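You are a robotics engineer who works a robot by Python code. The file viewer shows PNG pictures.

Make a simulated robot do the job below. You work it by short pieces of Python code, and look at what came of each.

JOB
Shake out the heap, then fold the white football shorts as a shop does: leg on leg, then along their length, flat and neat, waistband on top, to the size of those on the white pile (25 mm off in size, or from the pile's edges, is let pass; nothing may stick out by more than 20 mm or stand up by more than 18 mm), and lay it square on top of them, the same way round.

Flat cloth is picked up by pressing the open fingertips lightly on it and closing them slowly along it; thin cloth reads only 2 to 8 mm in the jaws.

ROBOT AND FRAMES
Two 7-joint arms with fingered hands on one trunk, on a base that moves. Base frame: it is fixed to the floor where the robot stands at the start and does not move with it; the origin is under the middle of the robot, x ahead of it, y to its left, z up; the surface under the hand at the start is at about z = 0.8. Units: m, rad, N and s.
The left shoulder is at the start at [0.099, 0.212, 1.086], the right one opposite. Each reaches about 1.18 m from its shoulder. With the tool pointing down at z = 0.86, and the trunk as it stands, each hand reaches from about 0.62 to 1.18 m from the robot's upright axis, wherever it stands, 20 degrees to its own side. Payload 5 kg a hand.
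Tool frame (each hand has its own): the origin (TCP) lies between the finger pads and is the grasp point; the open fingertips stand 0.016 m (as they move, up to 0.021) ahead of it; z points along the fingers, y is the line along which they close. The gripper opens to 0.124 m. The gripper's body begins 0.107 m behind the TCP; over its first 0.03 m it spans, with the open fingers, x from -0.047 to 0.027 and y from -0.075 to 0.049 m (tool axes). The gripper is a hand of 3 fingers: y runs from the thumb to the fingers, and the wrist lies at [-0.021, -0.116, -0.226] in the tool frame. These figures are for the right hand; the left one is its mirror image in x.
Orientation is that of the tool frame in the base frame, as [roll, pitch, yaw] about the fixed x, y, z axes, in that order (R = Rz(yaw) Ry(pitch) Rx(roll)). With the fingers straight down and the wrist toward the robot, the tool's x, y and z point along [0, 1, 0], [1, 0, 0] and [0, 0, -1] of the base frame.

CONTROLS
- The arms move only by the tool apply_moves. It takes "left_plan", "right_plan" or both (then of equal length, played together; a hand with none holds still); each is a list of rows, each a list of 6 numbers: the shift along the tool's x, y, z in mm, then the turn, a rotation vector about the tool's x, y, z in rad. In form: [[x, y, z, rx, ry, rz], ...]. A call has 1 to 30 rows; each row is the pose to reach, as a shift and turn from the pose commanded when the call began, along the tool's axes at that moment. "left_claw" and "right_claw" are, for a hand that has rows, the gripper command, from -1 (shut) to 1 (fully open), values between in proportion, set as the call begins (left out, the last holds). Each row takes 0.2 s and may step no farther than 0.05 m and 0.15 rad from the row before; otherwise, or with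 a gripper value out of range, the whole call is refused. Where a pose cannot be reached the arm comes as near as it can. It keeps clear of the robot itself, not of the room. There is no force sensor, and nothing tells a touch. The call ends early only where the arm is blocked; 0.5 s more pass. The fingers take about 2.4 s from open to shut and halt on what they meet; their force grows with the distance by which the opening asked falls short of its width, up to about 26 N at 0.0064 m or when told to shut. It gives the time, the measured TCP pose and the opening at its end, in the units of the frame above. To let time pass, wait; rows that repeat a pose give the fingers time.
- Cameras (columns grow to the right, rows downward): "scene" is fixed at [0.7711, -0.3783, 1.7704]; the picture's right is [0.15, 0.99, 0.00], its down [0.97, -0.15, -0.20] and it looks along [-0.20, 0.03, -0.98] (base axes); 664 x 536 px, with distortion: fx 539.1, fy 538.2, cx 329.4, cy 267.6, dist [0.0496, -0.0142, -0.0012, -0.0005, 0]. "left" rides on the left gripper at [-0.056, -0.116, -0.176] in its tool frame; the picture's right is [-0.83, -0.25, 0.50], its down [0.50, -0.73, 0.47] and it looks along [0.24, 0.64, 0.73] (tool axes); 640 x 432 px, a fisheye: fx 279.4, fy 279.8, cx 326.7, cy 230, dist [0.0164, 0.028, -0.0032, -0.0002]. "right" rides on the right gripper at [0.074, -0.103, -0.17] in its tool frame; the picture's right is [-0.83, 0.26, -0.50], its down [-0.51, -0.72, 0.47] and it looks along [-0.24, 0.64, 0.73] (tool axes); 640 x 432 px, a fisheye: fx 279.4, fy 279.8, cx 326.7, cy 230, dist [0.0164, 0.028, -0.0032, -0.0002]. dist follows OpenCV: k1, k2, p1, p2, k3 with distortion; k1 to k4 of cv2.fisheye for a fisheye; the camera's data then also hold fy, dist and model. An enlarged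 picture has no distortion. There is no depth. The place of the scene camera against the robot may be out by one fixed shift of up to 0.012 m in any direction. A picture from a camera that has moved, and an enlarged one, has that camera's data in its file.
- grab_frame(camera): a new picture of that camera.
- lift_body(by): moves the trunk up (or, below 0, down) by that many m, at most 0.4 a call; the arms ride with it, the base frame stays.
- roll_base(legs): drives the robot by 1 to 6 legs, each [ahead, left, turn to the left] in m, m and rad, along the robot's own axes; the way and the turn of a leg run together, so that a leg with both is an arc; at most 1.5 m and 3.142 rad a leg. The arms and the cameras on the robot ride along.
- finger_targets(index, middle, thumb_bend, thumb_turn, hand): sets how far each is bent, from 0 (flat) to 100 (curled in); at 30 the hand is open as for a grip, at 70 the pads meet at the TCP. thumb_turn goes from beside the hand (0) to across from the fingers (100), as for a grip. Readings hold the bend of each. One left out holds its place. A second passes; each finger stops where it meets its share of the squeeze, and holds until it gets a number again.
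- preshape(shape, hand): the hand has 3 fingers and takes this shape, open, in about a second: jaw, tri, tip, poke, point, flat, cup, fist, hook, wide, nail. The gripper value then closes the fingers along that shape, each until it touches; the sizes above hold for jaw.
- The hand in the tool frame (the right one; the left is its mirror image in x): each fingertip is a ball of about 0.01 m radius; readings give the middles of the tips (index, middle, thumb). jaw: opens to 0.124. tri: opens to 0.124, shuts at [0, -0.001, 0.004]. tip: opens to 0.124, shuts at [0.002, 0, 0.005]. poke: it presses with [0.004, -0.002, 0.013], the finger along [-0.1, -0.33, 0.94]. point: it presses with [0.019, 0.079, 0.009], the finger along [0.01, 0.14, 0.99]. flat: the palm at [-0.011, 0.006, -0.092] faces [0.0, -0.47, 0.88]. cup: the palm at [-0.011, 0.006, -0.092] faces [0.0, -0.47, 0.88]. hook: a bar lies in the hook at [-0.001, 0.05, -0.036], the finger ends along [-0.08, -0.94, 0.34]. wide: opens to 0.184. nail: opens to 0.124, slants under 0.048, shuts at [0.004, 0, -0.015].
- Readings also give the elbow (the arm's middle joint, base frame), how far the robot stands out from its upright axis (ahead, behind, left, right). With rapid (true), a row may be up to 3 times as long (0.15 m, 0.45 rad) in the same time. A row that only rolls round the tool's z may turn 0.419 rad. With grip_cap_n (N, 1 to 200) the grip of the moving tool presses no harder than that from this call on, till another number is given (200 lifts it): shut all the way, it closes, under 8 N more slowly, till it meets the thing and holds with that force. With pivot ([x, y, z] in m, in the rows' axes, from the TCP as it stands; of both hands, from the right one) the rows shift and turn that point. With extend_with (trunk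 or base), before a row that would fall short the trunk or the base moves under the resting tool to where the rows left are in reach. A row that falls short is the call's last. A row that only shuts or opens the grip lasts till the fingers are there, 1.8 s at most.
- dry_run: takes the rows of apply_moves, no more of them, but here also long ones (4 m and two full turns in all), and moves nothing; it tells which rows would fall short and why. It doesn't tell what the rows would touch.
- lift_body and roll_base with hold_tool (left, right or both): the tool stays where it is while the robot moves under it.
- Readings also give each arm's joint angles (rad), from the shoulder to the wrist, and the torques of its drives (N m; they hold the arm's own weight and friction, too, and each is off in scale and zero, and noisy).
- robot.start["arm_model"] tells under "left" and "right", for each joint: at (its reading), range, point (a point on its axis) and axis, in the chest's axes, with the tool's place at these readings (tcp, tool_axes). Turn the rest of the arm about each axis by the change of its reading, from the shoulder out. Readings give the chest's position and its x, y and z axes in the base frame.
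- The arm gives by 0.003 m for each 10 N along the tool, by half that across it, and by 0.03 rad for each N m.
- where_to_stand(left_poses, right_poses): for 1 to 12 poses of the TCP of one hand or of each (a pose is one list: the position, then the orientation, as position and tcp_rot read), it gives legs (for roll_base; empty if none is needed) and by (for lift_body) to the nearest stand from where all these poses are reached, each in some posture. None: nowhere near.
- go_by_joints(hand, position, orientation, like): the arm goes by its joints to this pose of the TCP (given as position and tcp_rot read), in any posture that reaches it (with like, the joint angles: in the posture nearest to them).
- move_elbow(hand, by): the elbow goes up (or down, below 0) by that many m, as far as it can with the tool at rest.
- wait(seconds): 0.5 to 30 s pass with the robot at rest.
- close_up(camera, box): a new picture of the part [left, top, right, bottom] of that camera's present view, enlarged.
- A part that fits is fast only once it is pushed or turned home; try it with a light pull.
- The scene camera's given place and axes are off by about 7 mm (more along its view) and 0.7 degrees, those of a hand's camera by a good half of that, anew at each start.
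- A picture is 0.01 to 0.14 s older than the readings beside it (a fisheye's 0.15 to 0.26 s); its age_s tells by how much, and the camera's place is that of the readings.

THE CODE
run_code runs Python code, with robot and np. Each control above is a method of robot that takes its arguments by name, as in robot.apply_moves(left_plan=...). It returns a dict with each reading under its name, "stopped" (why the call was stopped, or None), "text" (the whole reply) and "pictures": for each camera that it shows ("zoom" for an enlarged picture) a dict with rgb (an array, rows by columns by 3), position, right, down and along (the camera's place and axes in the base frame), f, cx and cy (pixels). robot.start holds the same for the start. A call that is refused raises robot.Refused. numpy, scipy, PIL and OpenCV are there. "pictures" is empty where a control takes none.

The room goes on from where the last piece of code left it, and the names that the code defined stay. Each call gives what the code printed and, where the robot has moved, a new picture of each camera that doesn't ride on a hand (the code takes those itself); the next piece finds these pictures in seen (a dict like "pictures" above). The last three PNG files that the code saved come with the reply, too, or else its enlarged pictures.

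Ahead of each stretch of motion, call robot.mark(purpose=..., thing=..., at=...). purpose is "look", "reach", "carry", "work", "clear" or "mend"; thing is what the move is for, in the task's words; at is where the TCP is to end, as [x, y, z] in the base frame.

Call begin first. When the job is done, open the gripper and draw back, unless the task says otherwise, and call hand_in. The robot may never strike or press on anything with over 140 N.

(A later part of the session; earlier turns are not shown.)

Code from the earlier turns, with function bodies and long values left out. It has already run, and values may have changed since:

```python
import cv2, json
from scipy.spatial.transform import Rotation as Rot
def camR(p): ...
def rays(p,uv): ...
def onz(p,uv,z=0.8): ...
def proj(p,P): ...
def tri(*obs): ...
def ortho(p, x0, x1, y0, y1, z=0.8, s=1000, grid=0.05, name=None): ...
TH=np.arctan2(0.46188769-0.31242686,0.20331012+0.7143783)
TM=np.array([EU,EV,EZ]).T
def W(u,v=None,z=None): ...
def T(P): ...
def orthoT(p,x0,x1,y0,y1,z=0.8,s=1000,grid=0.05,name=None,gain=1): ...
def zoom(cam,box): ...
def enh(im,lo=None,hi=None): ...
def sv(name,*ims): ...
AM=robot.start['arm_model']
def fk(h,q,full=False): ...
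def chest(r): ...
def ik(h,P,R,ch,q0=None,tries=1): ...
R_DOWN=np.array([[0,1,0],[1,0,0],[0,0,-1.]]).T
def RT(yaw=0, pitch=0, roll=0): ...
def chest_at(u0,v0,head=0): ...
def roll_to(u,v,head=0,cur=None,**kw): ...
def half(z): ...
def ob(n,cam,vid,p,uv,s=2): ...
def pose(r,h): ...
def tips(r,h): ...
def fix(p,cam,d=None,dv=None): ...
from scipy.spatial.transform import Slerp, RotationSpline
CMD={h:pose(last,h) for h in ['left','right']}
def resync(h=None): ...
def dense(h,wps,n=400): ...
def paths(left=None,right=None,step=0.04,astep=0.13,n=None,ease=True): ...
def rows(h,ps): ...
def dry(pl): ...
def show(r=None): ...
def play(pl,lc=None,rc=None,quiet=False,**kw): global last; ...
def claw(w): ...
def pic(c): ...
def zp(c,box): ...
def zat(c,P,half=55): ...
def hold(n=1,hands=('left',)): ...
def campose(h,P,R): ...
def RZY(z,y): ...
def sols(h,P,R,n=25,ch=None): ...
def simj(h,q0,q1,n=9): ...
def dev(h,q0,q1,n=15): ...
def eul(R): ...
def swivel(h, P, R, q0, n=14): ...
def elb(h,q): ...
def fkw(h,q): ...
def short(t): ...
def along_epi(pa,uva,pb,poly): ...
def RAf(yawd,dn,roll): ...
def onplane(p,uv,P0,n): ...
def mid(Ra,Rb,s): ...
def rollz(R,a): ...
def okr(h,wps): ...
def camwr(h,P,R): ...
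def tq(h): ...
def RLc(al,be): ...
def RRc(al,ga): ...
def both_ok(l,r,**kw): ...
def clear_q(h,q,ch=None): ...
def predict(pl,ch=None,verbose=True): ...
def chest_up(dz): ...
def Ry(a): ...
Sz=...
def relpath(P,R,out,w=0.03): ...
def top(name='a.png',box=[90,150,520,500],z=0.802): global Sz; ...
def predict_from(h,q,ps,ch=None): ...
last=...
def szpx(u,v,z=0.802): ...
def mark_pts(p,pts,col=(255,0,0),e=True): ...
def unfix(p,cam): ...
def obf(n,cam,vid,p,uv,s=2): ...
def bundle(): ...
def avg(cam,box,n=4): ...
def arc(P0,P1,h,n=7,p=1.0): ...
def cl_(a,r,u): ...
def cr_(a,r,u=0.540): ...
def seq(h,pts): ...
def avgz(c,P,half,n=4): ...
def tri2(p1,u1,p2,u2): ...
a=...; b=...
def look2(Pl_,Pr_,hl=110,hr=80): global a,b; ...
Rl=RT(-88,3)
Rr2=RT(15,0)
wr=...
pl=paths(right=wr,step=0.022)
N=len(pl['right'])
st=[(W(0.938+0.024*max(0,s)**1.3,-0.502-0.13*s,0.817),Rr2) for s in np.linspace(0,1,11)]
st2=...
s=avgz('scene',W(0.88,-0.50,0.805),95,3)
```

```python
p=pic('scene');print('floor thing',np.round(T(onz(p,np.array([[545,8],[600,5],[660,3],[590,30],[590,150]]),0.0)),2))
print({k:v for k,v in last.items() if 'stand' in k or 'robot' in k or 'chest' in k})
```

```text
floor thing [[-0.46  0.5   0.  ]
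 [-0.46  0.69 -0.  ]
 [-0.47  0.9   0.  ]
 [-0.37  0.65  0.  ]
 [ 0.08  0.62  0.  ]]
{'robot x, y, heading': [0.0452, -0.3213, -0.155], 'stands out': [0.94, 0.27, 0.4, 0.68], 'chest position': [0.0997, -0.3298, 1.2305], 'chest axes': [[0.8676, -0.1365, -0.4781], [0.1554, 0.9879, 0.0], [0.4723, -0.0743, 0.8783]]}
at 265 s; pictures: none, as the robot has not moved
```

```python
show()
c0=chest(last)
def ch_shift(du,dv): return c0[0]+W(du,dv,0),c0[1]
def evalpath(h,wps,ch,q0):
    q=np.array(q0,float);out=[];cl=9;em=0
    P0,R0=wps[0]
    for (Pa,Ra),(Pb,Rb) in zip(wps[:-1],wps[1:]):
        sl=Slerp([0,1],Rot.from_matrix([Ra,Rb]))
        for s in np.linspace(0,1,6)[1:]:
            e,q=ik(h,Pa*(1-s)+Pb*s,sl(s).as_matrix(),ch,q0=q);em=max(em,e);cl=min(cl,clear_q(h,q,ch))
        out.append((round(e,3),np.round(q,2).tolist()))
    return em,cl,out
print(np.round(AM['left']['range'],2).tolist())
for bu in (-0.03,-0.08,-0.13):
  for h,sg,v in (('left',-1,-0.322),('right',1,-0.466)):
    du=bu-0.09;dv=-0.085
    ch=ch_shift(du,dv)
    P,R=CMD[h]
    wps=[(P+W(du,dv,0),R),(P+W(du,dv,0.08),R),(W(0.53,v,0.88),RT(22*sg,0)),(W(0.53,v,0.812),RT(22*sg,0)),(W(0.55,v,1.06),RT(22*sg,10)),(W(0.72,v,1.0),RT(22*sg,0)),(W(0.82,v,0.84),RT(22*sg,-10)),(W(0.92,v,0.84),RT(22*sg,0))]
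    em,cl,out=evalpath(h,wps,ch,last[h+'_joint angles'])
    print(bu,h,'err %.3f clear %.3f'%(em,cl))
    for o in out[2:]: print('    ',o)
```

```text
left uvz [ 0.9551 -0.3833  0.8141] cmd err mm [ 0.1 -0.3  1.6] deg 0.3 w 0.0307 [61.0, 61.0, 60.0, 100.0] q [1.765, 0.283, -1.414, 1.011, 1.862, -1.037, -1.009] elb [0.62 0.   1.09]
right uvz [ 0.9523 -0.6687  0.8647] cmd err mm [ 0.3 -0.7 -0.3] deg 0.3 w 0.0115 [66.0, 66.0, 66.0, 100.0] q [1.817, 1.009, -1.484, 1.525, 1.222, -0.824, 0.36] elb [ 0.45 -0.91  1.15]
t 264.6 stopped None chest [ 0.151 -0.309  1.23 ]
[[-1.15, 2.97], [-0.4, 2.57], [-2.57, 2.57], [0.03, 2.51], [-2.86, 2.86], [-2.01, 2.01], [-3.0, 3.0]]
-0.03 left err 0.000 clear 0.169
     (np.float64(0.0), [1.53, 0.9, -1.47, 2.33, 0.53, -1.24, 1.12])
     (np.float64(0.0), [1.86, 0.93, -1.22, 2.46, 0.9, -1.4, 1.11])
     (np.float64(0.0), [1.85, 0.76, -1.29, 1.95, 1.02, -1.28, 0.79])
     (np.float64(0.0), [1.75, 0.56, -1.38, 1.47, 1.06, -1.15, 0.55])
     (np.float64(0.0), [1.75, 0.48, -1.35, 1.24, 1.03, -0.94, 0.43])
-0.03 right err 0.000 clear 0.175
     (np.float64(0.0), [1.63, 0.91, -1.58, 2.33, 0.53, -1.21, 1.19])
     (np.float64(0.0), [1.96, 0.96, -1.33, 2.47, 0.91, -1.35, 1.15])
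     (np.float64(0.0), [1.93, 0.79, -1.39, 1.95, 1.05, -1.23, 0.83])
     (np.float64(0.0), [1.82, 0.58, -1.48, 1.48, 1.11, -1.1, 0.59])
     (np.float64(0.0), [1.8, 0.5, -1.45, 1.24, 1.07, -0.89, 0.47])
-0.08 left err 0.000 clear 0.173
     (np.float64(0.0), [1.58, 0.87, -1.47, 2.22, 0.6, -1.18, 1.07])
     (np.float64(0.0), [1.88, 0.91, -1.25, 2.34, 0.91, -1.34, 1.04])
     (np.float64(0.0), [1.88, 0.71, -1.31, 1.8, 1.05, -1.23, 0.72])
     (np.float64(0.0), [1.78, 0.49, -1.39, 1.29, 1.12, -1.11, 0.44])
     (np.float64(0.0), [1.78, 0.38, -1.35, 1.01, 1.11, -0.89, 0.28])
-0.08 right err 0.000 clear 0.177
     (np.float64(0.0), [1.66, 0.88, -1.56, 2.22, 0.6, -1.15, 1.13])
     (np.float64(0.0), [1.96, 0.94, -1.34, 2.35, 0.92, -1.29, 1.08])
     (np.float64(0.0), [1.95, 0.73, -1.4, 1.81, 1.08, -1.18, 0.75])
     (np.float64(0.0), [1.83, 0.5, -1.47, 1.3, 1.17, -1.07, 0.47])
     (np.float64(0.0), [1.82, 0.4, -1.43, 1.02, 1.16, -0.86, 0.31])
-0.13 left err 0.000 clear 0.176
     (np.float64(0.0), [1.63, 0.83, -1.48, 2.1, 0.66, -1.12, 1.01])
     (np.float64(0.0), [1.91, 0.88, -1.28, 2.22, 0.92, -1.27, 0.98])
     (np.float64(0.0), [1.91, 0.65, -1.34, 1.65, 1.09, -1.18, 0.63])
     (np.float64(0.0), [1.81, 0.39, -1.39, 1.07, 1.18, -1.07, 0.32])
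     (np.float64(0.0), [1.81, 0.23, -1.33, 0.69, 1.23, -0.85, 0.07])
-0.13 right err 0.000 clear 0.177
     (np.float64(0.0), [1.68, 0.85, -1.54, 2.1, 0.66, -1.1, 1.05])
     (np.float64(0.0), [1.96, 0.9, -1.35, 2.23, 0.93, -1.24, 1.01])
     (np.float64(0.0), [1.95, 0.67, -1.4, 1.66, 1.11, -1.15, 0.66])
     (np.float64(0.0), [1.84, 0.41, -1.45, 1.08, 1.22, -1.05, 0.34])
     (np.float64(0.0), [1.83, 0.25, -1.38, 0.71, 1.27, -0.83, 0.09])
at 265 s; pictures: none, as the robot has not moved
```

```python
robot.mark(purpose='reach',thing='white football shorts (waistband)',at=W(0.535,-0.322,0.87).tolist())
pl=paths(left=[(W(0.953,-0.381,0.85),RT(-86,3)),(W(0.93,-0.33,0.90),RT(-70,2))],right=[(W(0.945,-0.66,0.885),RT(16,0)),(W(0.92,-0.62,0.91),RT(18,0))],step=0.04)
play(pl,rc=claw(0.04),lc=claw(0.04),quiet=True)
last=roll_to(-0.07,-0.395,0,last['robot x, y, heading']);resync();show()
x,y,th=last['robot x, y, heading'];print('base',np.round(T([x,y,0]),3),np.degrees(th+TH))
top('t0.png')
```

```text
left uvz [ 0.7652 -0.4196  0.8994] cmd err mm [0. 0. 0.] deg 0.0 w 0.0391 [57.0, 57.0, 58.0, 100.0] q [1.895, 0.513, -1.506, 1.388, 1.71, -0.892, -0.464] elb [0.43 0.02 1.15]
right uvz [ 0.7531 -0.7096  0.9093] cmd err mm [0. 0. 0.] deg 0.0 w 0.0375 [57.0, 57.0, 59.0, 100.0] q [1.873, 1.033, -1.484, 1.676, 1.206, -0.895, 0.433] elb [ 0.27 -1.    1.17]
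t 268.8 stopped None chest [-0.013 -0.394  1.23 ]
base [-0.068 -0.392  0.   ] -0.20345205471669012
at 269 s; pictures: scene, t0.png
```

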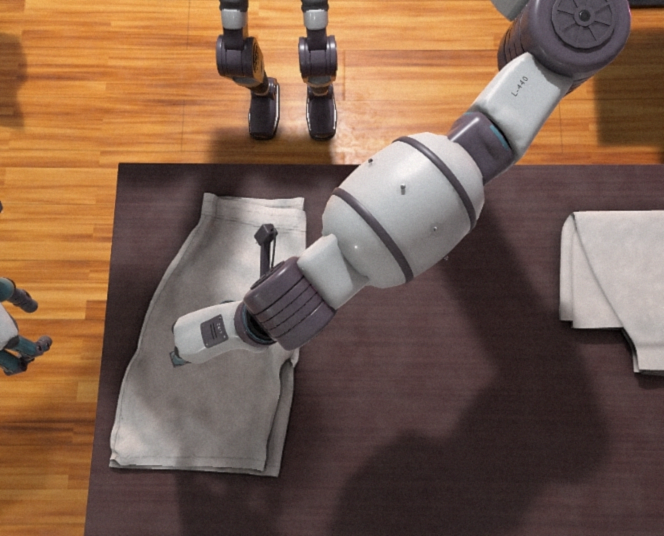

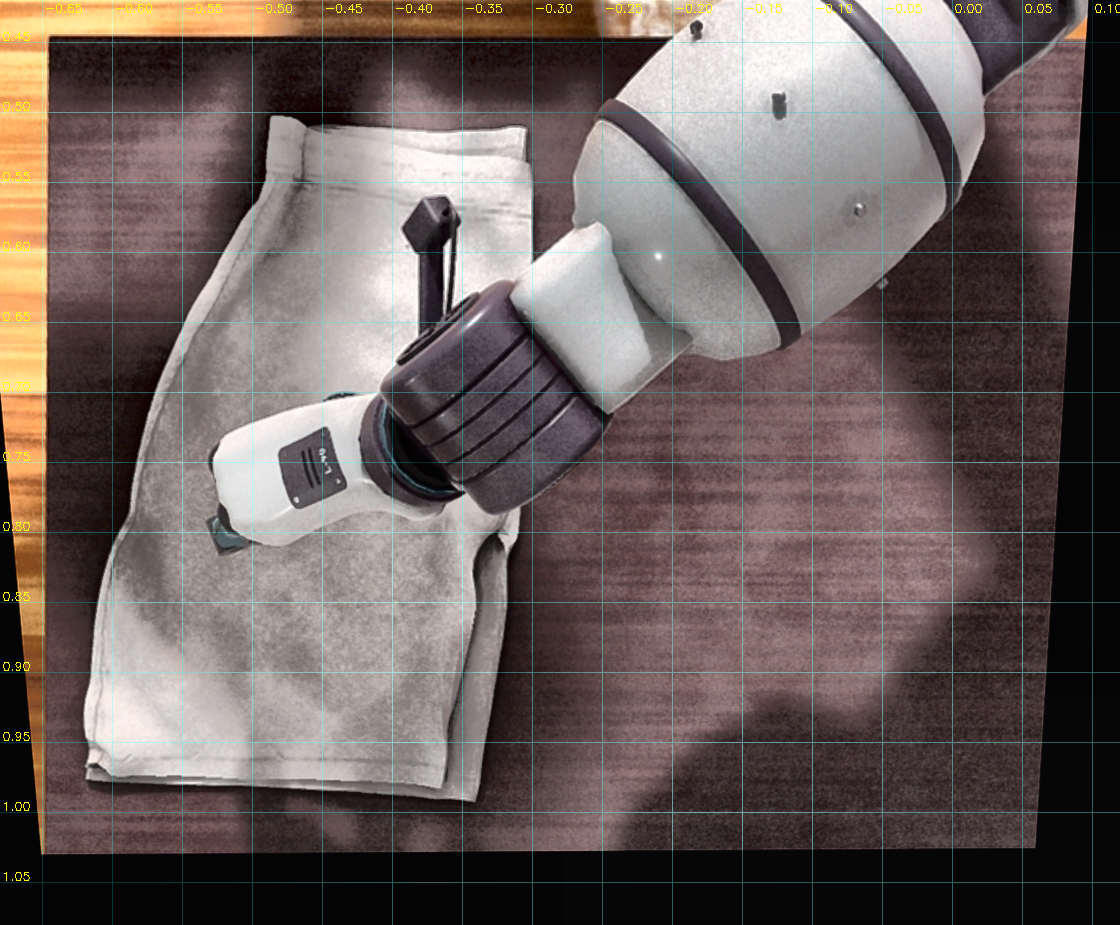

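```python
RL=RT(-20,0);RR=RT(20,0)
GL=np.array([0.537,-0.322]);GR=np.array([0.525,-0.470])
pl=paths(left=[(W(0.63,-0.335,0.895),RT(-40,1)),(W(*GL,0.85),RL)],right=[(W(0.61,-0.56,0.90),RT(19,0)),(W(*GR,0.85),RR)],step=0.045)
dry(pl);c=predict(pl)
if min(c.values())>0.05:
    robot.mark(purpose='reach',thing='white football shorts (waistband)',at=W(*GL,0.813).tolist())
    play(pl,lc=claw(0.042),rc=claw(0.042))
    def land(zl=0.803,hl=100,Pl_=None,Pr_=None):
        global a,b
        ims=[]
        for h,Pq in (('left',Pl_),('right',Pr_)):
            t=tips(last,h);C=t.mean(0) if Pq is None else Pq;C=np.array([C[0],C[1],zl])
            p=avgz(h,C,hl,2);im=cv2.resize(enh(p['rgb']),None,fx=1.3,fy=1.3,interpolation=cv2.INTER_CUBIC).copy()
            for P in t:
                u=proj(p,[P[0],P[1],zl])[0]*1.3;cv2.circle(im,(int(u[0]),int(u[1])),6,(255,0,0),2)
            ims.append(im)
            if h=='left': b=p
            else: a=p
            print(h,np.round(T(t),4).tolist())
        sv('a.png',*ims)
    land()
```

```text
9 rows: every row is in reach
left fingertips at the last pose, as now bent (base frame): [[0.5, -0.427, 0.845], [0.512, -0.406, 0.845], [0.451, -0.39, 0.846]]
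right fingertips at the last pose, as now bent (base frame): [[0.469, -0.535, 0.844], [0.474, -0.559, 0.844], [0.411, -0.555, 0.845]]
left min clearance 0.210 at row 9 ik err 0.000 [ 1.73  0.88 -1.56  2.25  0.66 -1.21  1.16] elbow [0.32 0.16 1.11]
right min clearance 0.211 at row 9 ik err 0.000 [ 1.72  0.89 -1.55  2.28  0.65 -1.22  1.16] elbow [ 0.31 -0.96  1.11]
left uvz [ 0.5364 -0.3234  0.8494] cmd err mm [-0.6 -1.4 -0.6] deg 0.3 w 0.0403 [56.0, 56.0, 58.0, 100.0] q [1.789, 0.88, -1.625, 2.255, 0.66, -1.187, 1.194] elb [0.32 0.16 1.13]
right uvz [ 0.5244 -0.4712  0.8492] cmd err mm [-0.6 -1.2 -0.8] deg 0.2 w 0.04 [57.0, 57.0, 57.0, 100.0] q [1.716, 0.895, -1.55, 2.281, 0.648, -1.22, 1.159] elb [ 0.31 -0.96  1.11]
t 271.8 stopped None chest [-0.013 -0.395  1.231]
left [[0.5619, -0.3413, 0.8443], [0.5713, -0.3189, 0.845], [0.5065, -0.3126, 0.846]]
right [[0.5495, -0.4528, 0.8445], [0.5584, -0.4745, 0.844], [0.4953, -0.482, 0.8454]]
at 272 s; pictures: scene, a.png
```

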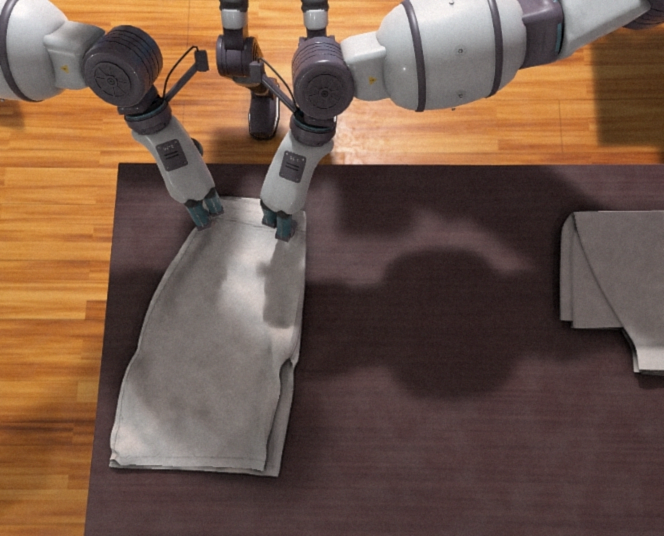

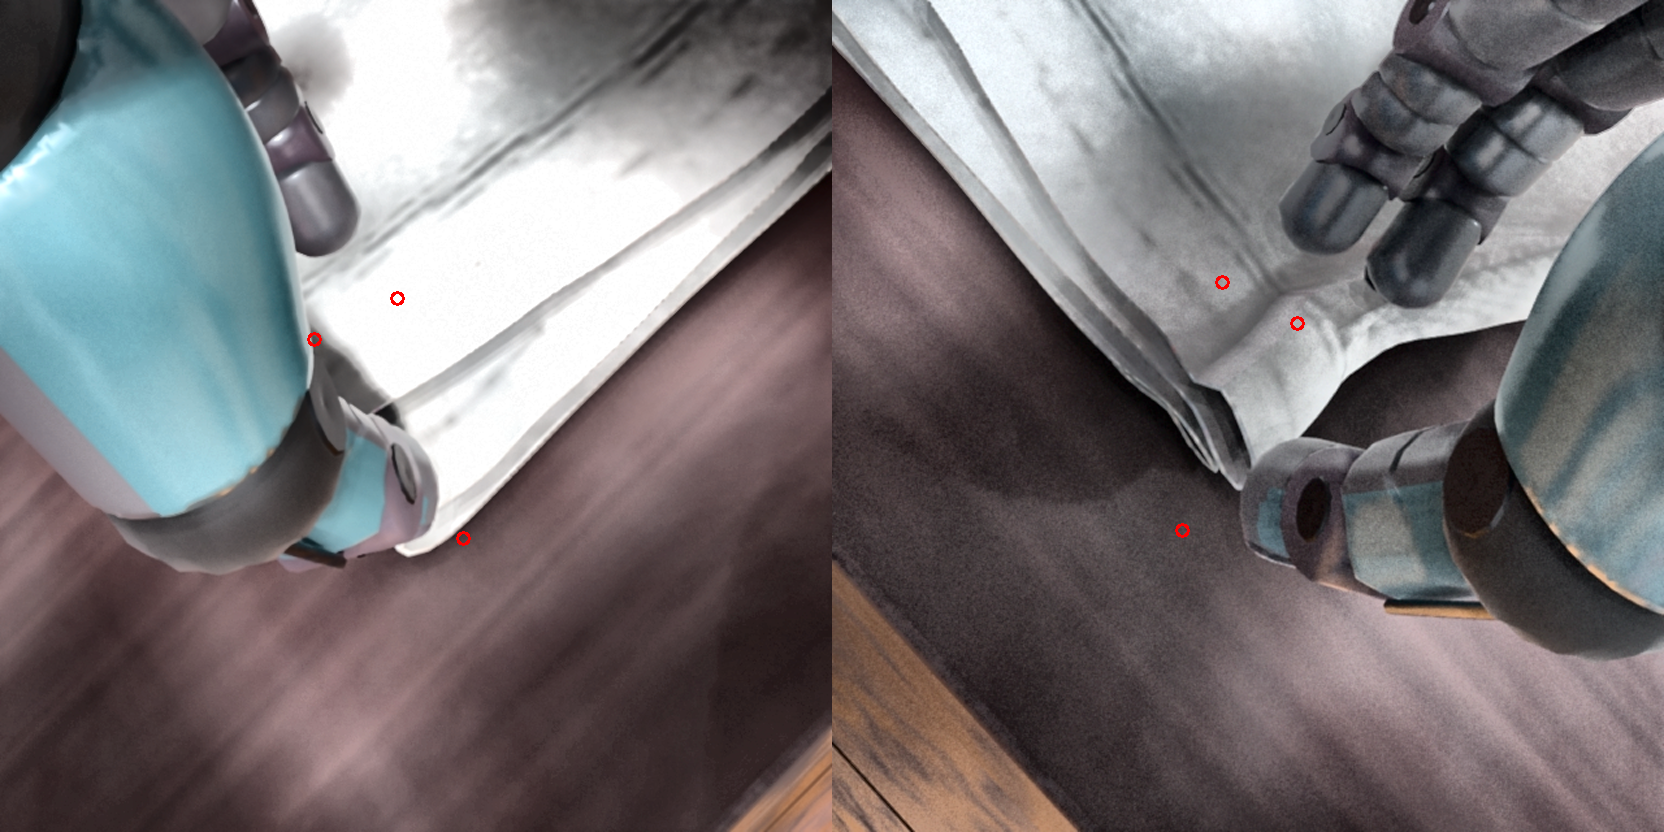

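```python
RL=RT(-20,6);RR=RT(20,6)
GL=np.array([0.539,-0.321]);GR=np.array([0.527,-0.470])
pl=paths(left=[(W(*GL,0.8120),RL)],right=[(W(*GR,0.8120),RR)],step=0.014)
play(pl);tq('left');tq('right')
```

```text
left uvz [ 0.5371 -0.3225  0.8163] cmd err mm [-1.9 -1.5  4.3] deg 0.3 w 0.0406 [56.0, 56.0, 57.0, 100.0] q [1.689, 0.899, -1.637, 2.253, 0.45, -1.121, 1.253] elb [0.31 0.17 1.1 ]
right uvz [ 0.5255 -0.4713  0.8167] cmd err mm [-1.5 -1.3  4.7] deg 0.3 w 0.0409 [56.0, 57.0, 57.0, 100.0] q [1.632, 0.913, -1.583, 2.281, 0.436, -1.147, 1.223] elb [ 0.29 -0.96  1.09]
t 272.9 stopped None chest [-0.016 -0.394  1.231]
[24.11, 4.21, 13.68, 6.1, -1.0, 0.15, -0.28] [[-0.0081, 0.0301, 0.0051], [0.0162, 0.0313, 0.0045], [0.0008, -0.0313, 0.0036]] [56.0, 56.0, 57.0, 100.0] [ 0.5371 -0.3225  0.8163]
[25.16, 4.96, 10.8, 2.65, -0.35, -0.11, 0.2] [[0.0087, 0.0299, 0.0047], [-0.0147, 0.0309, 0.0053], [-0.0006, -0.0309, 0.003]] [56.0, 57.0, 57.0, 100.0] [ 0.5255 -0.4713  0.8167]
at 273 s; pictures: scene
```

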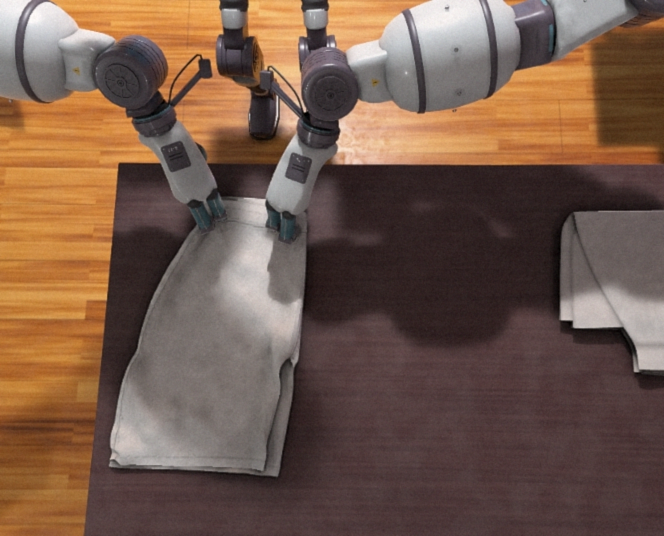

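```python
robot.mark(purpose='work',thing='white football shorts (waistband)',at=W(*GL,0.814).tolist())
def cl_rows(G,R,hd,z0,z1,d,n=7):
    f=np.array([np.cos(np.radians(hd)),np.sin(np.radians(hd))])
    return [(W(*(G+f*d*min(1,(i+1)/4)),z0+(z1-z0)*min(1,(i+1)/4)),R) for i in range(n)]
pl={'left':cl_rows(GL,RL,-20,0.8145,0.8135,0.006),'right':cl_rows(GR,RR,20,0.8145,0.8135,0.006)}
play(pl,lc=-1,rc=-1);tq('left');tq('right')
land(0.81,80)
```

```text
left uvz [ 0.5444 -0.3253  0.8165] cmd err mm [-0.3 -2.3  3. ] deg 0.5 w 0.0 [69.0, 69.0, 68.0, 100.0] q [1.688, 0.892, -1.632, 2.244, 0.44, -1.115, 1.251] elb [0.31 0.17 1.1 ]
right uvz [ 0.5327 -0.4688  0.8171] cmd err mm [ 0.  -0.8  3.6] deg 0.4 w 0.0015 [67.0, 70.0, 69.0, 100.0] q [1.632, 0.906, -1.578, 2.269, 0.433, -1.141, 1.222] elb [ 0.3  -0.96  1.08]
t 274.8 stopped None chest [-0.014 -0.395  1.231]
[24.13, 6.27, 13.75, 6.18, -0.91, -0.42, -0.32] [[-0.0087, 0.0068, 0.0054], [0.0159, 0.0111, 0.0052], [0.0005, -0.0147, 0.0043]] [69.0, 69.0, 68.0, 100.0] [ 0.5444 -0.3253  0.8165]
[25.9, 6.45, 11.51, 3.98, 0.05, -0.53, 0.2] [[0.0075, 0.015, 0.0059], [-0.0168, 0.0077, 0.0055], [0.0, -0.0146, 0.0041]] [67.0, 70.0, 69.0, 100.0] [ 0.5327 -0.4688  0.8171]
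left [[0.5483, -0.336, 0.8119], [0.5608, -0.3144, 0.8126], [0.5313, -0.32, 0.8106]]
right [[0.5447, -0.4564, 0.8129], [0.5462, -0.4817, 0.8125], [0.5195, -0.4736, 0.8114]]
at 276 s; pictures: scene, a.png
```

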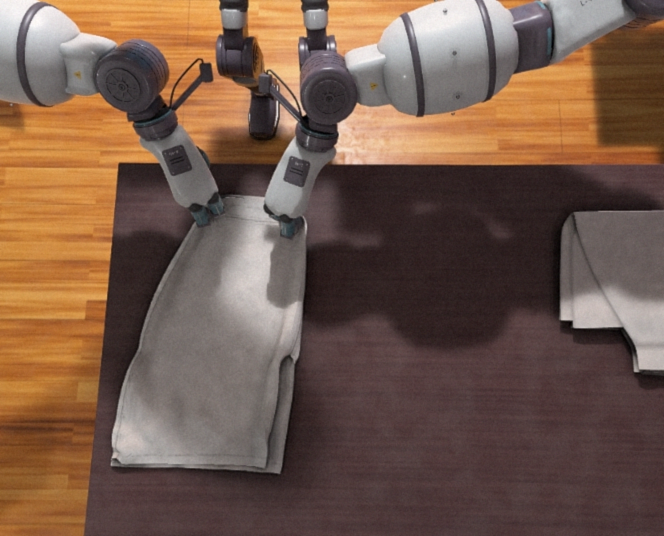

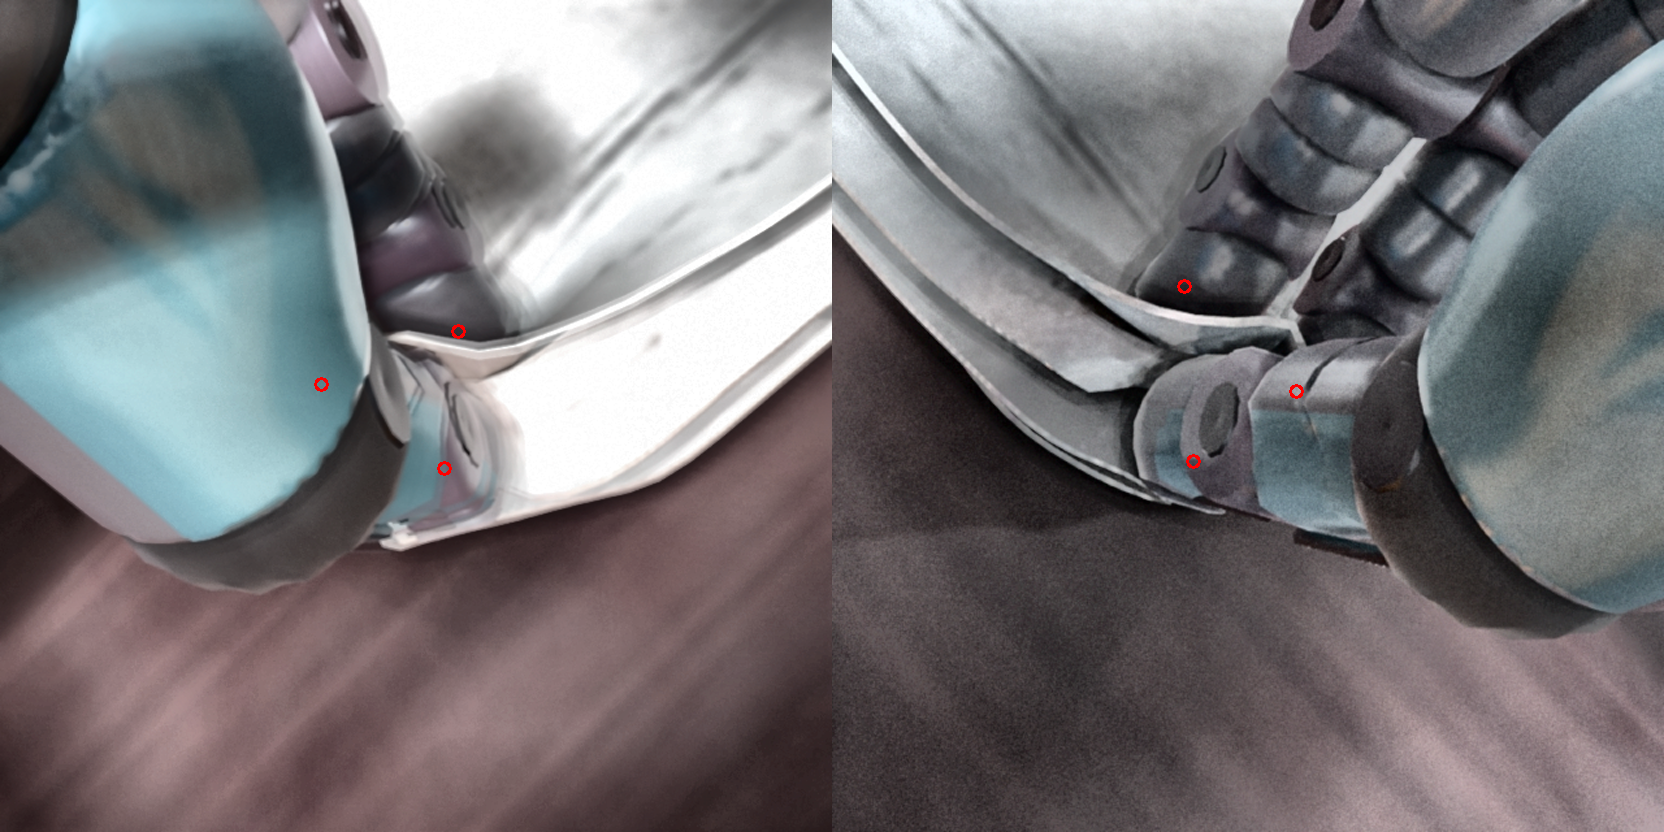

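```python
Pl0=T(CMD['left'][0]);Pr0=T(CMD['right'][0])
robot.mark(purpose='work',thing='white football shorts (waistband)',at=W(Pl0[0]-0.112,Pl0[1],0.820).tolist())
pl={'left':[(W(Pl0[0]-0.001,Pl0[1],0.817),RL),(W(Pl0[0]-0.004,Pl0[1],0.8205),RL)],'right':[(W(Pr0[0]-0.001,Pr0[1],0.817),RR),(W(Pr0[0]-0.004,Pr0[1],0.8205),RR)]}
play(pl,quiet=True)
last=robot.roll_base(legs=[[-0.108,0,0]]);resync();show();print(last['stopped'])
land(0.805,110)
def top2(name='t0.png',u0=0.34,u1=0.95,v0=-0.68,v1=-0.2,z=0.803,s=1800):
    global Sz
    C=W((u0+u1)/2,(v0+v1)/2,z);Sz=avgz('scene',C,175,2);sv(name,enh(orthoT(Sz,u0,u1,v0,v1,z=z,s=s)))
top2()
```

```text
left uvz [ 0.4321 -0.3245  0.8201] cmd err mm [0. 0. 0.] deg 0.0 w 0.0 [70.0, 71.0, 69.0, 100.0] q [1.707, 0.895, -1.646, 2.258, 0.45, -1.126, 1.262] elb [0.2  0.17 1.1 ]
right uvz [ 0.4207 -0.469   0.82  ] cmd err mm [0. 0. 0.] deg 0.0 w 0.0 [70.0, 71.0, 71.0, 100.0] q [1.635, 0.909, -1.574, 2.283, 0.443, -1.155, 1.222] elb [ 0.19 -0.96  1.08]
t 278.4 stopped None chest [-0.121 -0.394  1.23 ]
None
left [[0.4326, -0.3337, 0.8164], [0.4418, -0.3124, 0.8173], [0.4207, -0.3174, 0.8161]]
right [[0.4286, -0.457, 0.8175], [0.4295, -0.482, 0.8155], [0.4136, -0.4705, 0.8167]]
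at 278 s; pictures: scene, a.png, t0.png
```

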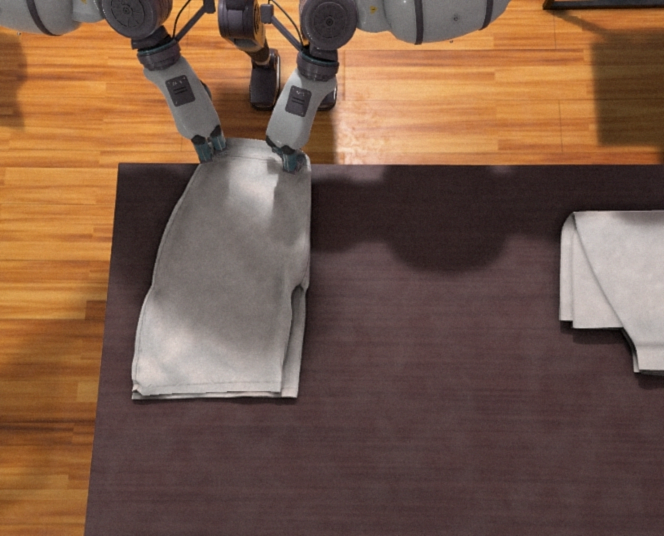

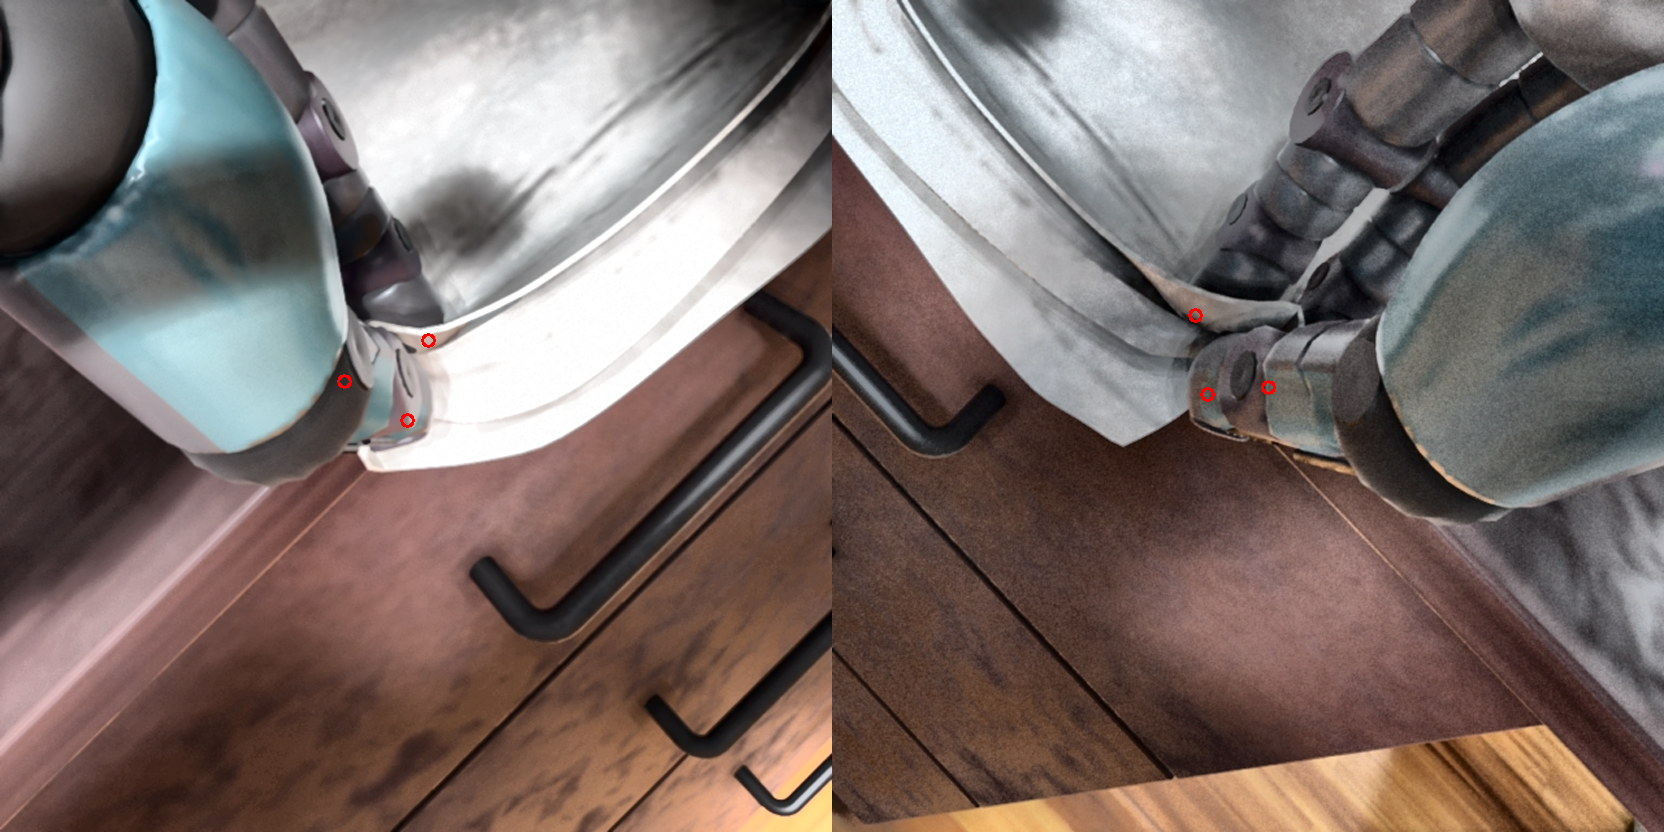

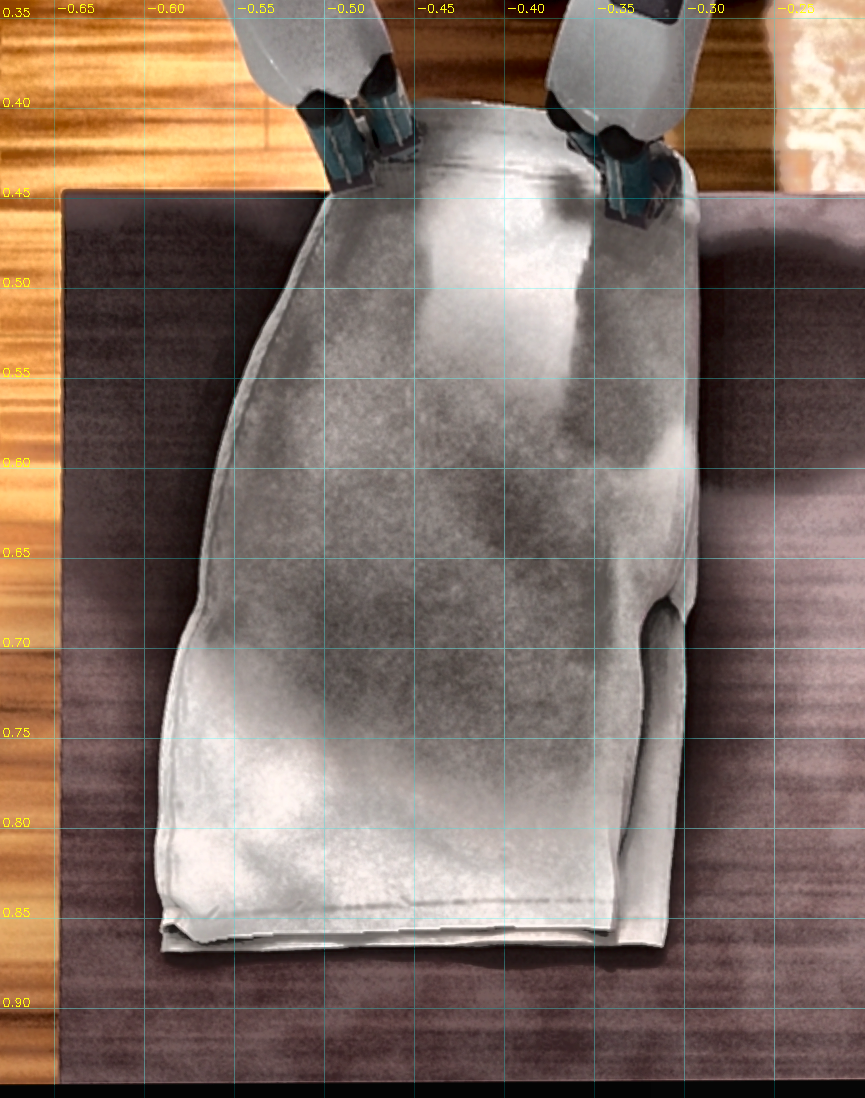

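```python
print('handle foot',tri2(a,np.array([163,395])/1.3,b,np.array([755,300])/1.3))
print('handle corner',tri2(a,np.array([105,442])/1.3,b,np.array([822,355])/1.3))
C=W(0.41,-0.40,0.79)
a=avgz('right',C,150,2);b=avgz('left',C,150,2)
sv('a.png',cv2.resize(enh(b['rgb']),None,fx=1.3,fy=1.3,interpolation=cv2.INTER_CUBIC),cv2.resize(enh(a['rgb']),None,fx=1.3,fy=1.3,interpolation=cv2.INTER_CUBIC))
```

```text
handle foot (array([ 0.4682, -0.4405,  0.6445]), 6.0)
handle corner (array([ 0.4375, -0.437 ,  0.642 ]), 7.1)
at 278 s; pictures: a.png
```

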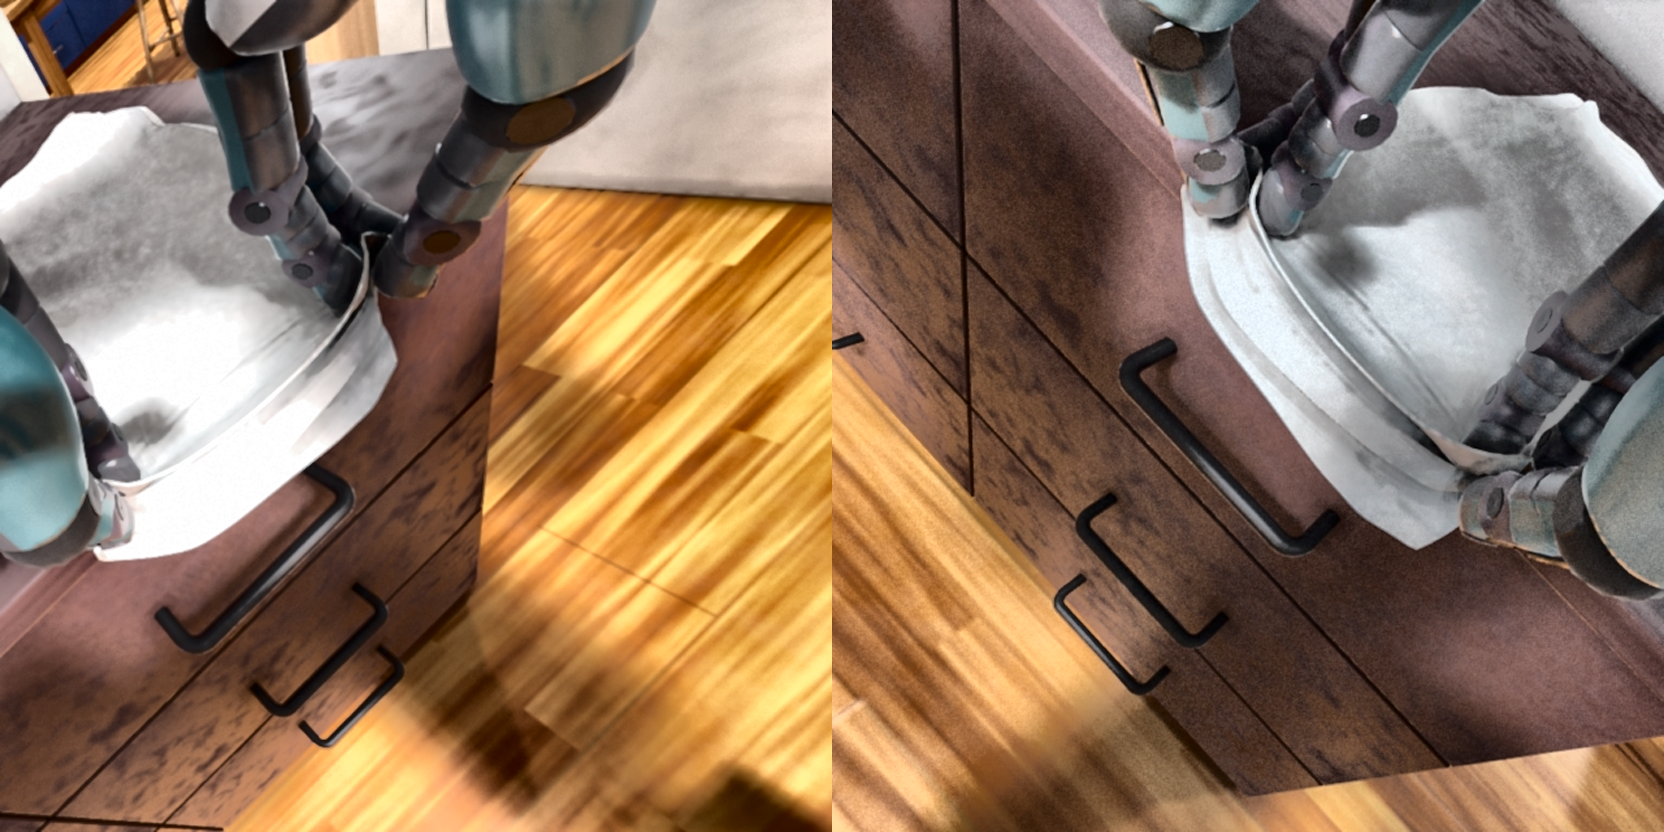

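```python
for l,r in [((398,362),(585,548)),((378,400),(585,548)),((103,560),(353,185)),((97,548),(353,180)),((366,236),(700,460)),((185,552),(362,300))]:
    print(l,r,tri2(b,np.array(l)/1.3,a,np.array(r)/1.3))
def draw(p,pts,im,col=(255,0,0),sc=1.3):
    for u in proj(p,pts)*sc: cv2.circle(im,(int(u[0]),int(u[1])),2,col,-1)
ims=[]
for p in (b,a):
    im=cv2.resize(enh(p['rgb']),None,fx=1.3,fy=1.3,interpolation=cv2.INTER_CUBIC).copy()
    draw(p,W(np.array([[0.443,v,0.796] for v in np.arange(-0.65,-0.1,0.01)])),im)
    draw(p,W(np.array([[0.41,v,0.77] for v in np.arange(-0.49,-0.29,0.01)])),im,(0,0,255))
    ims.append(im)
sv('a.png',*ims)
```

```text
(398, 362) (585, 548) (array([ 0.4187, -0.471 ,  0.7549]), 6.7)
(378, 400) (585, 548) (array([ 0.4388, -0.4754,  0.7156]), 20.2)
(103, 560) (353, 185) (array([ 0.4254, -0.3048,  0.7999]), 7.9)
(97, 548) (353, 180) (array([ 0.4259, -0.306 ,  0.8045]), 3.2)
(366, 236) (700, 460) (array([ 0.4242, -0.4687,  0.8306]), 6.0)
(185, 552) (362, 300) (array([ 0.4195, -0.3321,  0.7642]), 3.9)
at 278 s; pictures: a.png
```

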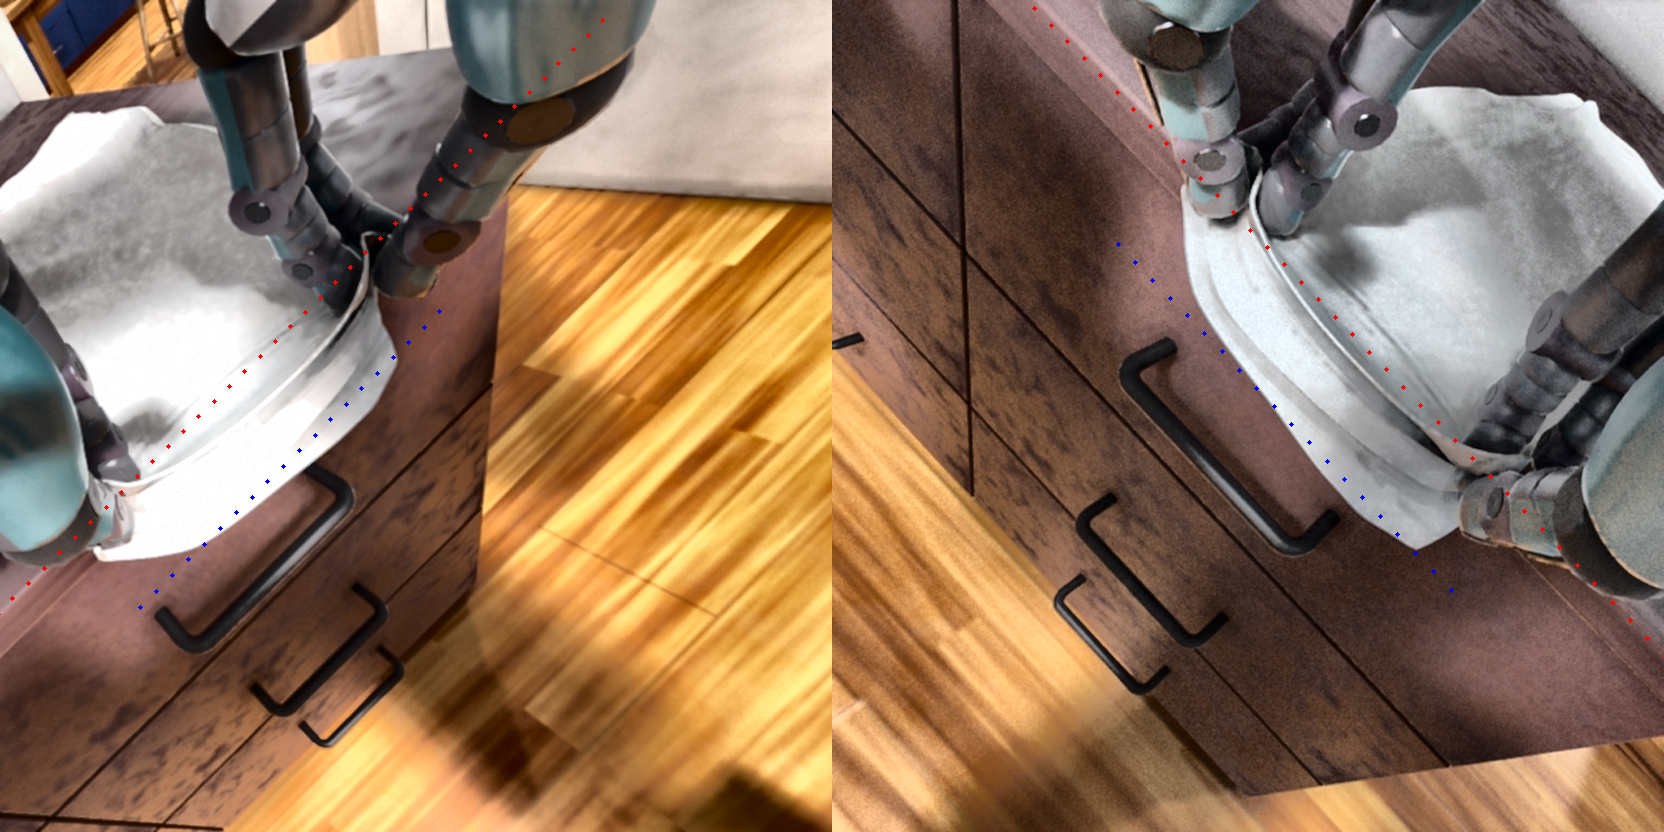

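```python
def RS(h,pitch,splay=15):
    sg=1 if h=='right' else -1
    return TM@Rot.from_euler('y',-pitch,degrees=True).as_matrix()@Rot.from_euler('x',sg*splay,degrees=True).as_matrix()@R_DOWN
def by_f(R,u,v,z,d): return (W(u,v,z)-R@np.array([0,d/2,0.005]),R)
def by_t(R,u,v,z,d): return (W(u,v,z)-R@np.array([0,-d/2,0.0035]),R)
def blend(Ra,Rb,s): return Slerp([0,1],Rot.from_matrix([Ra,Rb]))(s).as_matrix()
VV={'left':-0.323,'right':-0.457}
wp={}
for h in VV:
    sg=1 if h=='right' else -1;v0=T(CMD[h][0])[1];v=VV[h]
    wp[h]=[by_f(blend(RT(20*sg,16),RS(h,16),0.15),0.440,v0+0.01*sg,0.830,0.045),
           by_f(blend(RT(20*sg,38),RS(h,38),0.6),0.438,v+0.003*sg,0.835,0.078),
           by_f(RS(h,60),0.440,v,0.830,0.105),
           by_f(RS(h,72),0.459,v,0.829,0.105)]
pl=paths(left=wp['left'],right=wp['right'],step=0.02,astep=0.125,n=13)
dry(pl);c=predict(pl)
for i,(P,R) in enumerate(pl['right']):
    d=min(0.105,0.016+0.052*0.2*(i+1))
    print(i,np.round(T(P+R@[0,-d/2,0.0035]),3),np.round(T(P+R@[0,d/2,0.005]),3))
for h in VV:
    v=VV[h]
    wps=[CMD[h]]+wp[h]+[(W(0.43,v,0.815),RS(h,72)),(W(0.40,v,0.95),RS(h,40)),(W(0.42,v,1.05),RS(h,15)),(W(0.58,v,0.98),RS(h,-10)),(W(0.66,v,0.83),RS(h,-25)),(W(0.75,v,0.83),RS(h,-5))]
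    em,cl,out=evalpath(h,wps,chest(last),last[h+'_joint angles'])
    print(h,'err %.3f clear %.3f'%(em,cl))
    for o in out[3:]: print('    ',o)
```

```text
13 rows: every row is in reach
left fingertips at the last pose, as now bent (base frame): [[0.382, -0.398, 0.784], [0.391, -0.376, 0.784], [0.38, -0.387, 0.768]]
right fingertips at the last pose, as now bent (base frame): [[0.365, -0.515, 0.791], [0.365, -0.538, 0.782], [0.358, -0.521, 0.773]]
left min clearance 0.175 at row 13 ik err 0.000 [ 1.16  0.82 -1.7   1.95 -1.43 -1.37  2.18] elbow [0.11 0.14 0.94]
right min clearance 0.175 at row 13 ik err 0.000 [ 1.1   0.8  -1.62  1.95 -1.45 -1.32  2.16] elbow [ 0.1  -0.92  0.92]
0 [ 0.408 -0.472  0.819] [ 0.433 -0.463  0.821]
1 [ 0.403 -0.472  0.82 ] [ 0.437 -0.461  0.827]
2 [ 0.397 -0.471  0.818] [ 0.44  -0.458  0.831]
3 [ 0.389 -0.469  0.811] [ 0.441 -0.456  0.833]
4 [ 0.382 -0.467  0.803] [ 0.44  -0.454  0.835]
5 [ 0.376 -0.464  0.792] [ 0.44  -0.453  0.836]
6 [ 0.374 -0.463  0.78 ] [ 0.441 -0.454  0.837]
7 [ 0.375 -0.461  0.765] [ 0.443 -0.455  0.837]
8 [ 0.378 -0.46   0.75 ] [ 0.442 -0.456  0.834]
9 [ 0.385 -0.458  0.741] [ 0.44  -0.457  0.83 ]
10 [ 0.395 -0.457  0.736] [ 0.442 -0.457  0.829]
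11 [ 0.41  -0.457  0.732] [ 0.45  -0.457  0.829]
12 [ 0.425 -0.457  0.73 ] [ 0.459 -0.457  0.829]
left err 0.036 clear 0.175
     (np.float64(0.0), [1.15, 0.82, -1.69, 1.95, -1.43, -1.36, 2.18])
     (np.float64(0.0), [1.17, 0.85, -1.68, 2.04, -1.4, -1.36, 2.12])
     (np.float64(0.027), [1.86, 0.94, -2.01, 2.48, -0.45, -1.38, 2.01])
     (np.float64(0.004), [2.94, 0.66, -2.52, 2.48, 0.56, -0.89, 2.31])
     (np.float64(0.0), [2.71, 0.52, -2.47, 1.86, 1.54, -0.54, 1.42])
     (np.float64(0.0), [2.28, 0.43, -2.28, 1.34, 1.95, -0.72, 0.88])
     (np.float64(0.0), [2.3, 0.36, -2.42, 1.3, 1.61, -0.39, 1.16])
right err 0.034 clear 0.175
     (np.float64(0.0), [1.09, 0.8, -1.61, 1.95, -1.45, -1.32, 2.16])
     (np.float64(0.0), [1.11, 0.83, -1.6, 2.04, -1.42, -1.31, 2.1])
     (np.float64(0.025), [1.73, 0.93, -1.86, 2.48, -0.44, -1.38, 1.92])
     (np.float64(0.002), [2.94, 0.62, -2.51, 2.48, 0.55, -0.9, 2.35])
     (np.float64(0.0), [2.7, 0.49, -2.47, 1.85, 1.54, -0.54, 1.43])
     (np.float64(0.0), [2.27, 0.41, -2.28, 1.34, 1.95, -0.72, 0.88])
     (np.float64(0.0), [2.3, 0.34, -2.42, 1.29, 1.61, -0.39, 1.17])
at 278 s; pictures: scene
```

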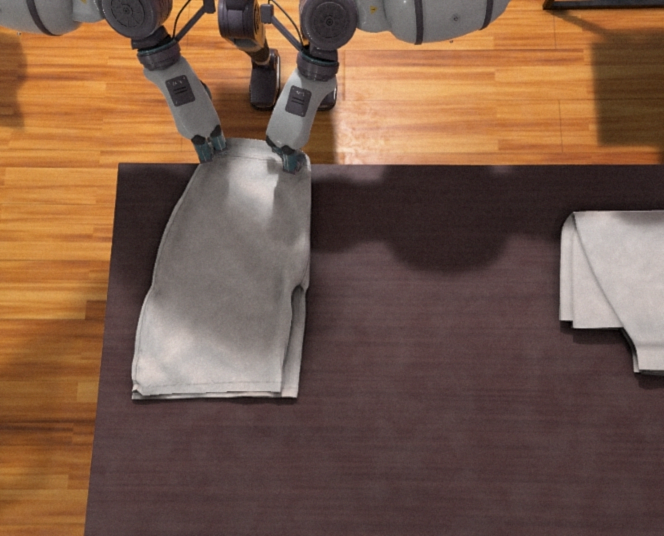

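```python
robot.mark(purpose='mend',thing='white football shorts (waistband)',at=pl['right'][-1][0].tolist())
rest={h:pl[h][11:] for h in pl}
play({h:pl[h][:11] for h in pl},lc=claw(0.085),rc=claw(0.085))
def both(C=None,half=130,sc=1.3,pts=None):
    global a,b
    C=W(0.42,-0.39,0.78) if C is None else C
    a=avgz('right',C,half,2);b=avgz('left',C,half,2);ims=[]
    for p in (b,a):
        im=cv2.resize(enh(p['rgb']),None,fx=sc,fy=sc,interpolation=cv2.INTER_CUBIC).copy()
        if pts is not None: draw(p,pts,im,sc=sc)
        ims.append(im)
    sv('a.png',*ims)
both(half=140)
print(np.round(T(tips(last,'left')),4));print(np.round(T(tips(last,'right')),4))
top2()
```

```text
left uvz [ 0.4143 -0.3223  0.7847] cmd err mm [-0.4 -0.4  0.4] deg 0.1 w 0.0865 [42.0, 42.0, 42.0, 99.0] q [1.124, 0.864, -1.656, 2.079, -1.295, -1.304, 2.098] elb [0.09 0.16 0.95]
right uvz [ 0.4142 -0.4586  0.7847] cmd err mm [-0.5 -0.4  0.4] deg 0.2 w 0.0846 [43.0, 43.0, 43.0, 99.0] q [1.061, 0.846, -1.58, 2.075, -1.309, -1.264, 2.066] elb [ 0.08 -0.94  0.93]
t 281.0 stopped None chest [-0.122 -0.394  1.231]
[[ 0.4402 -0.3325  0.8303]
 [ 0.4451 -0.3082  0.8276]
 [ 0.3939 -0.3229  0.735 ]]
[[ 0.4395 -0.4499  0.8301]
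 [ 0.4447 -0.4716  0.8278]
 [ 0.3941 -0.4572  0.7354]]
at 281 s; pictures: scene, a.png, t0.png
```

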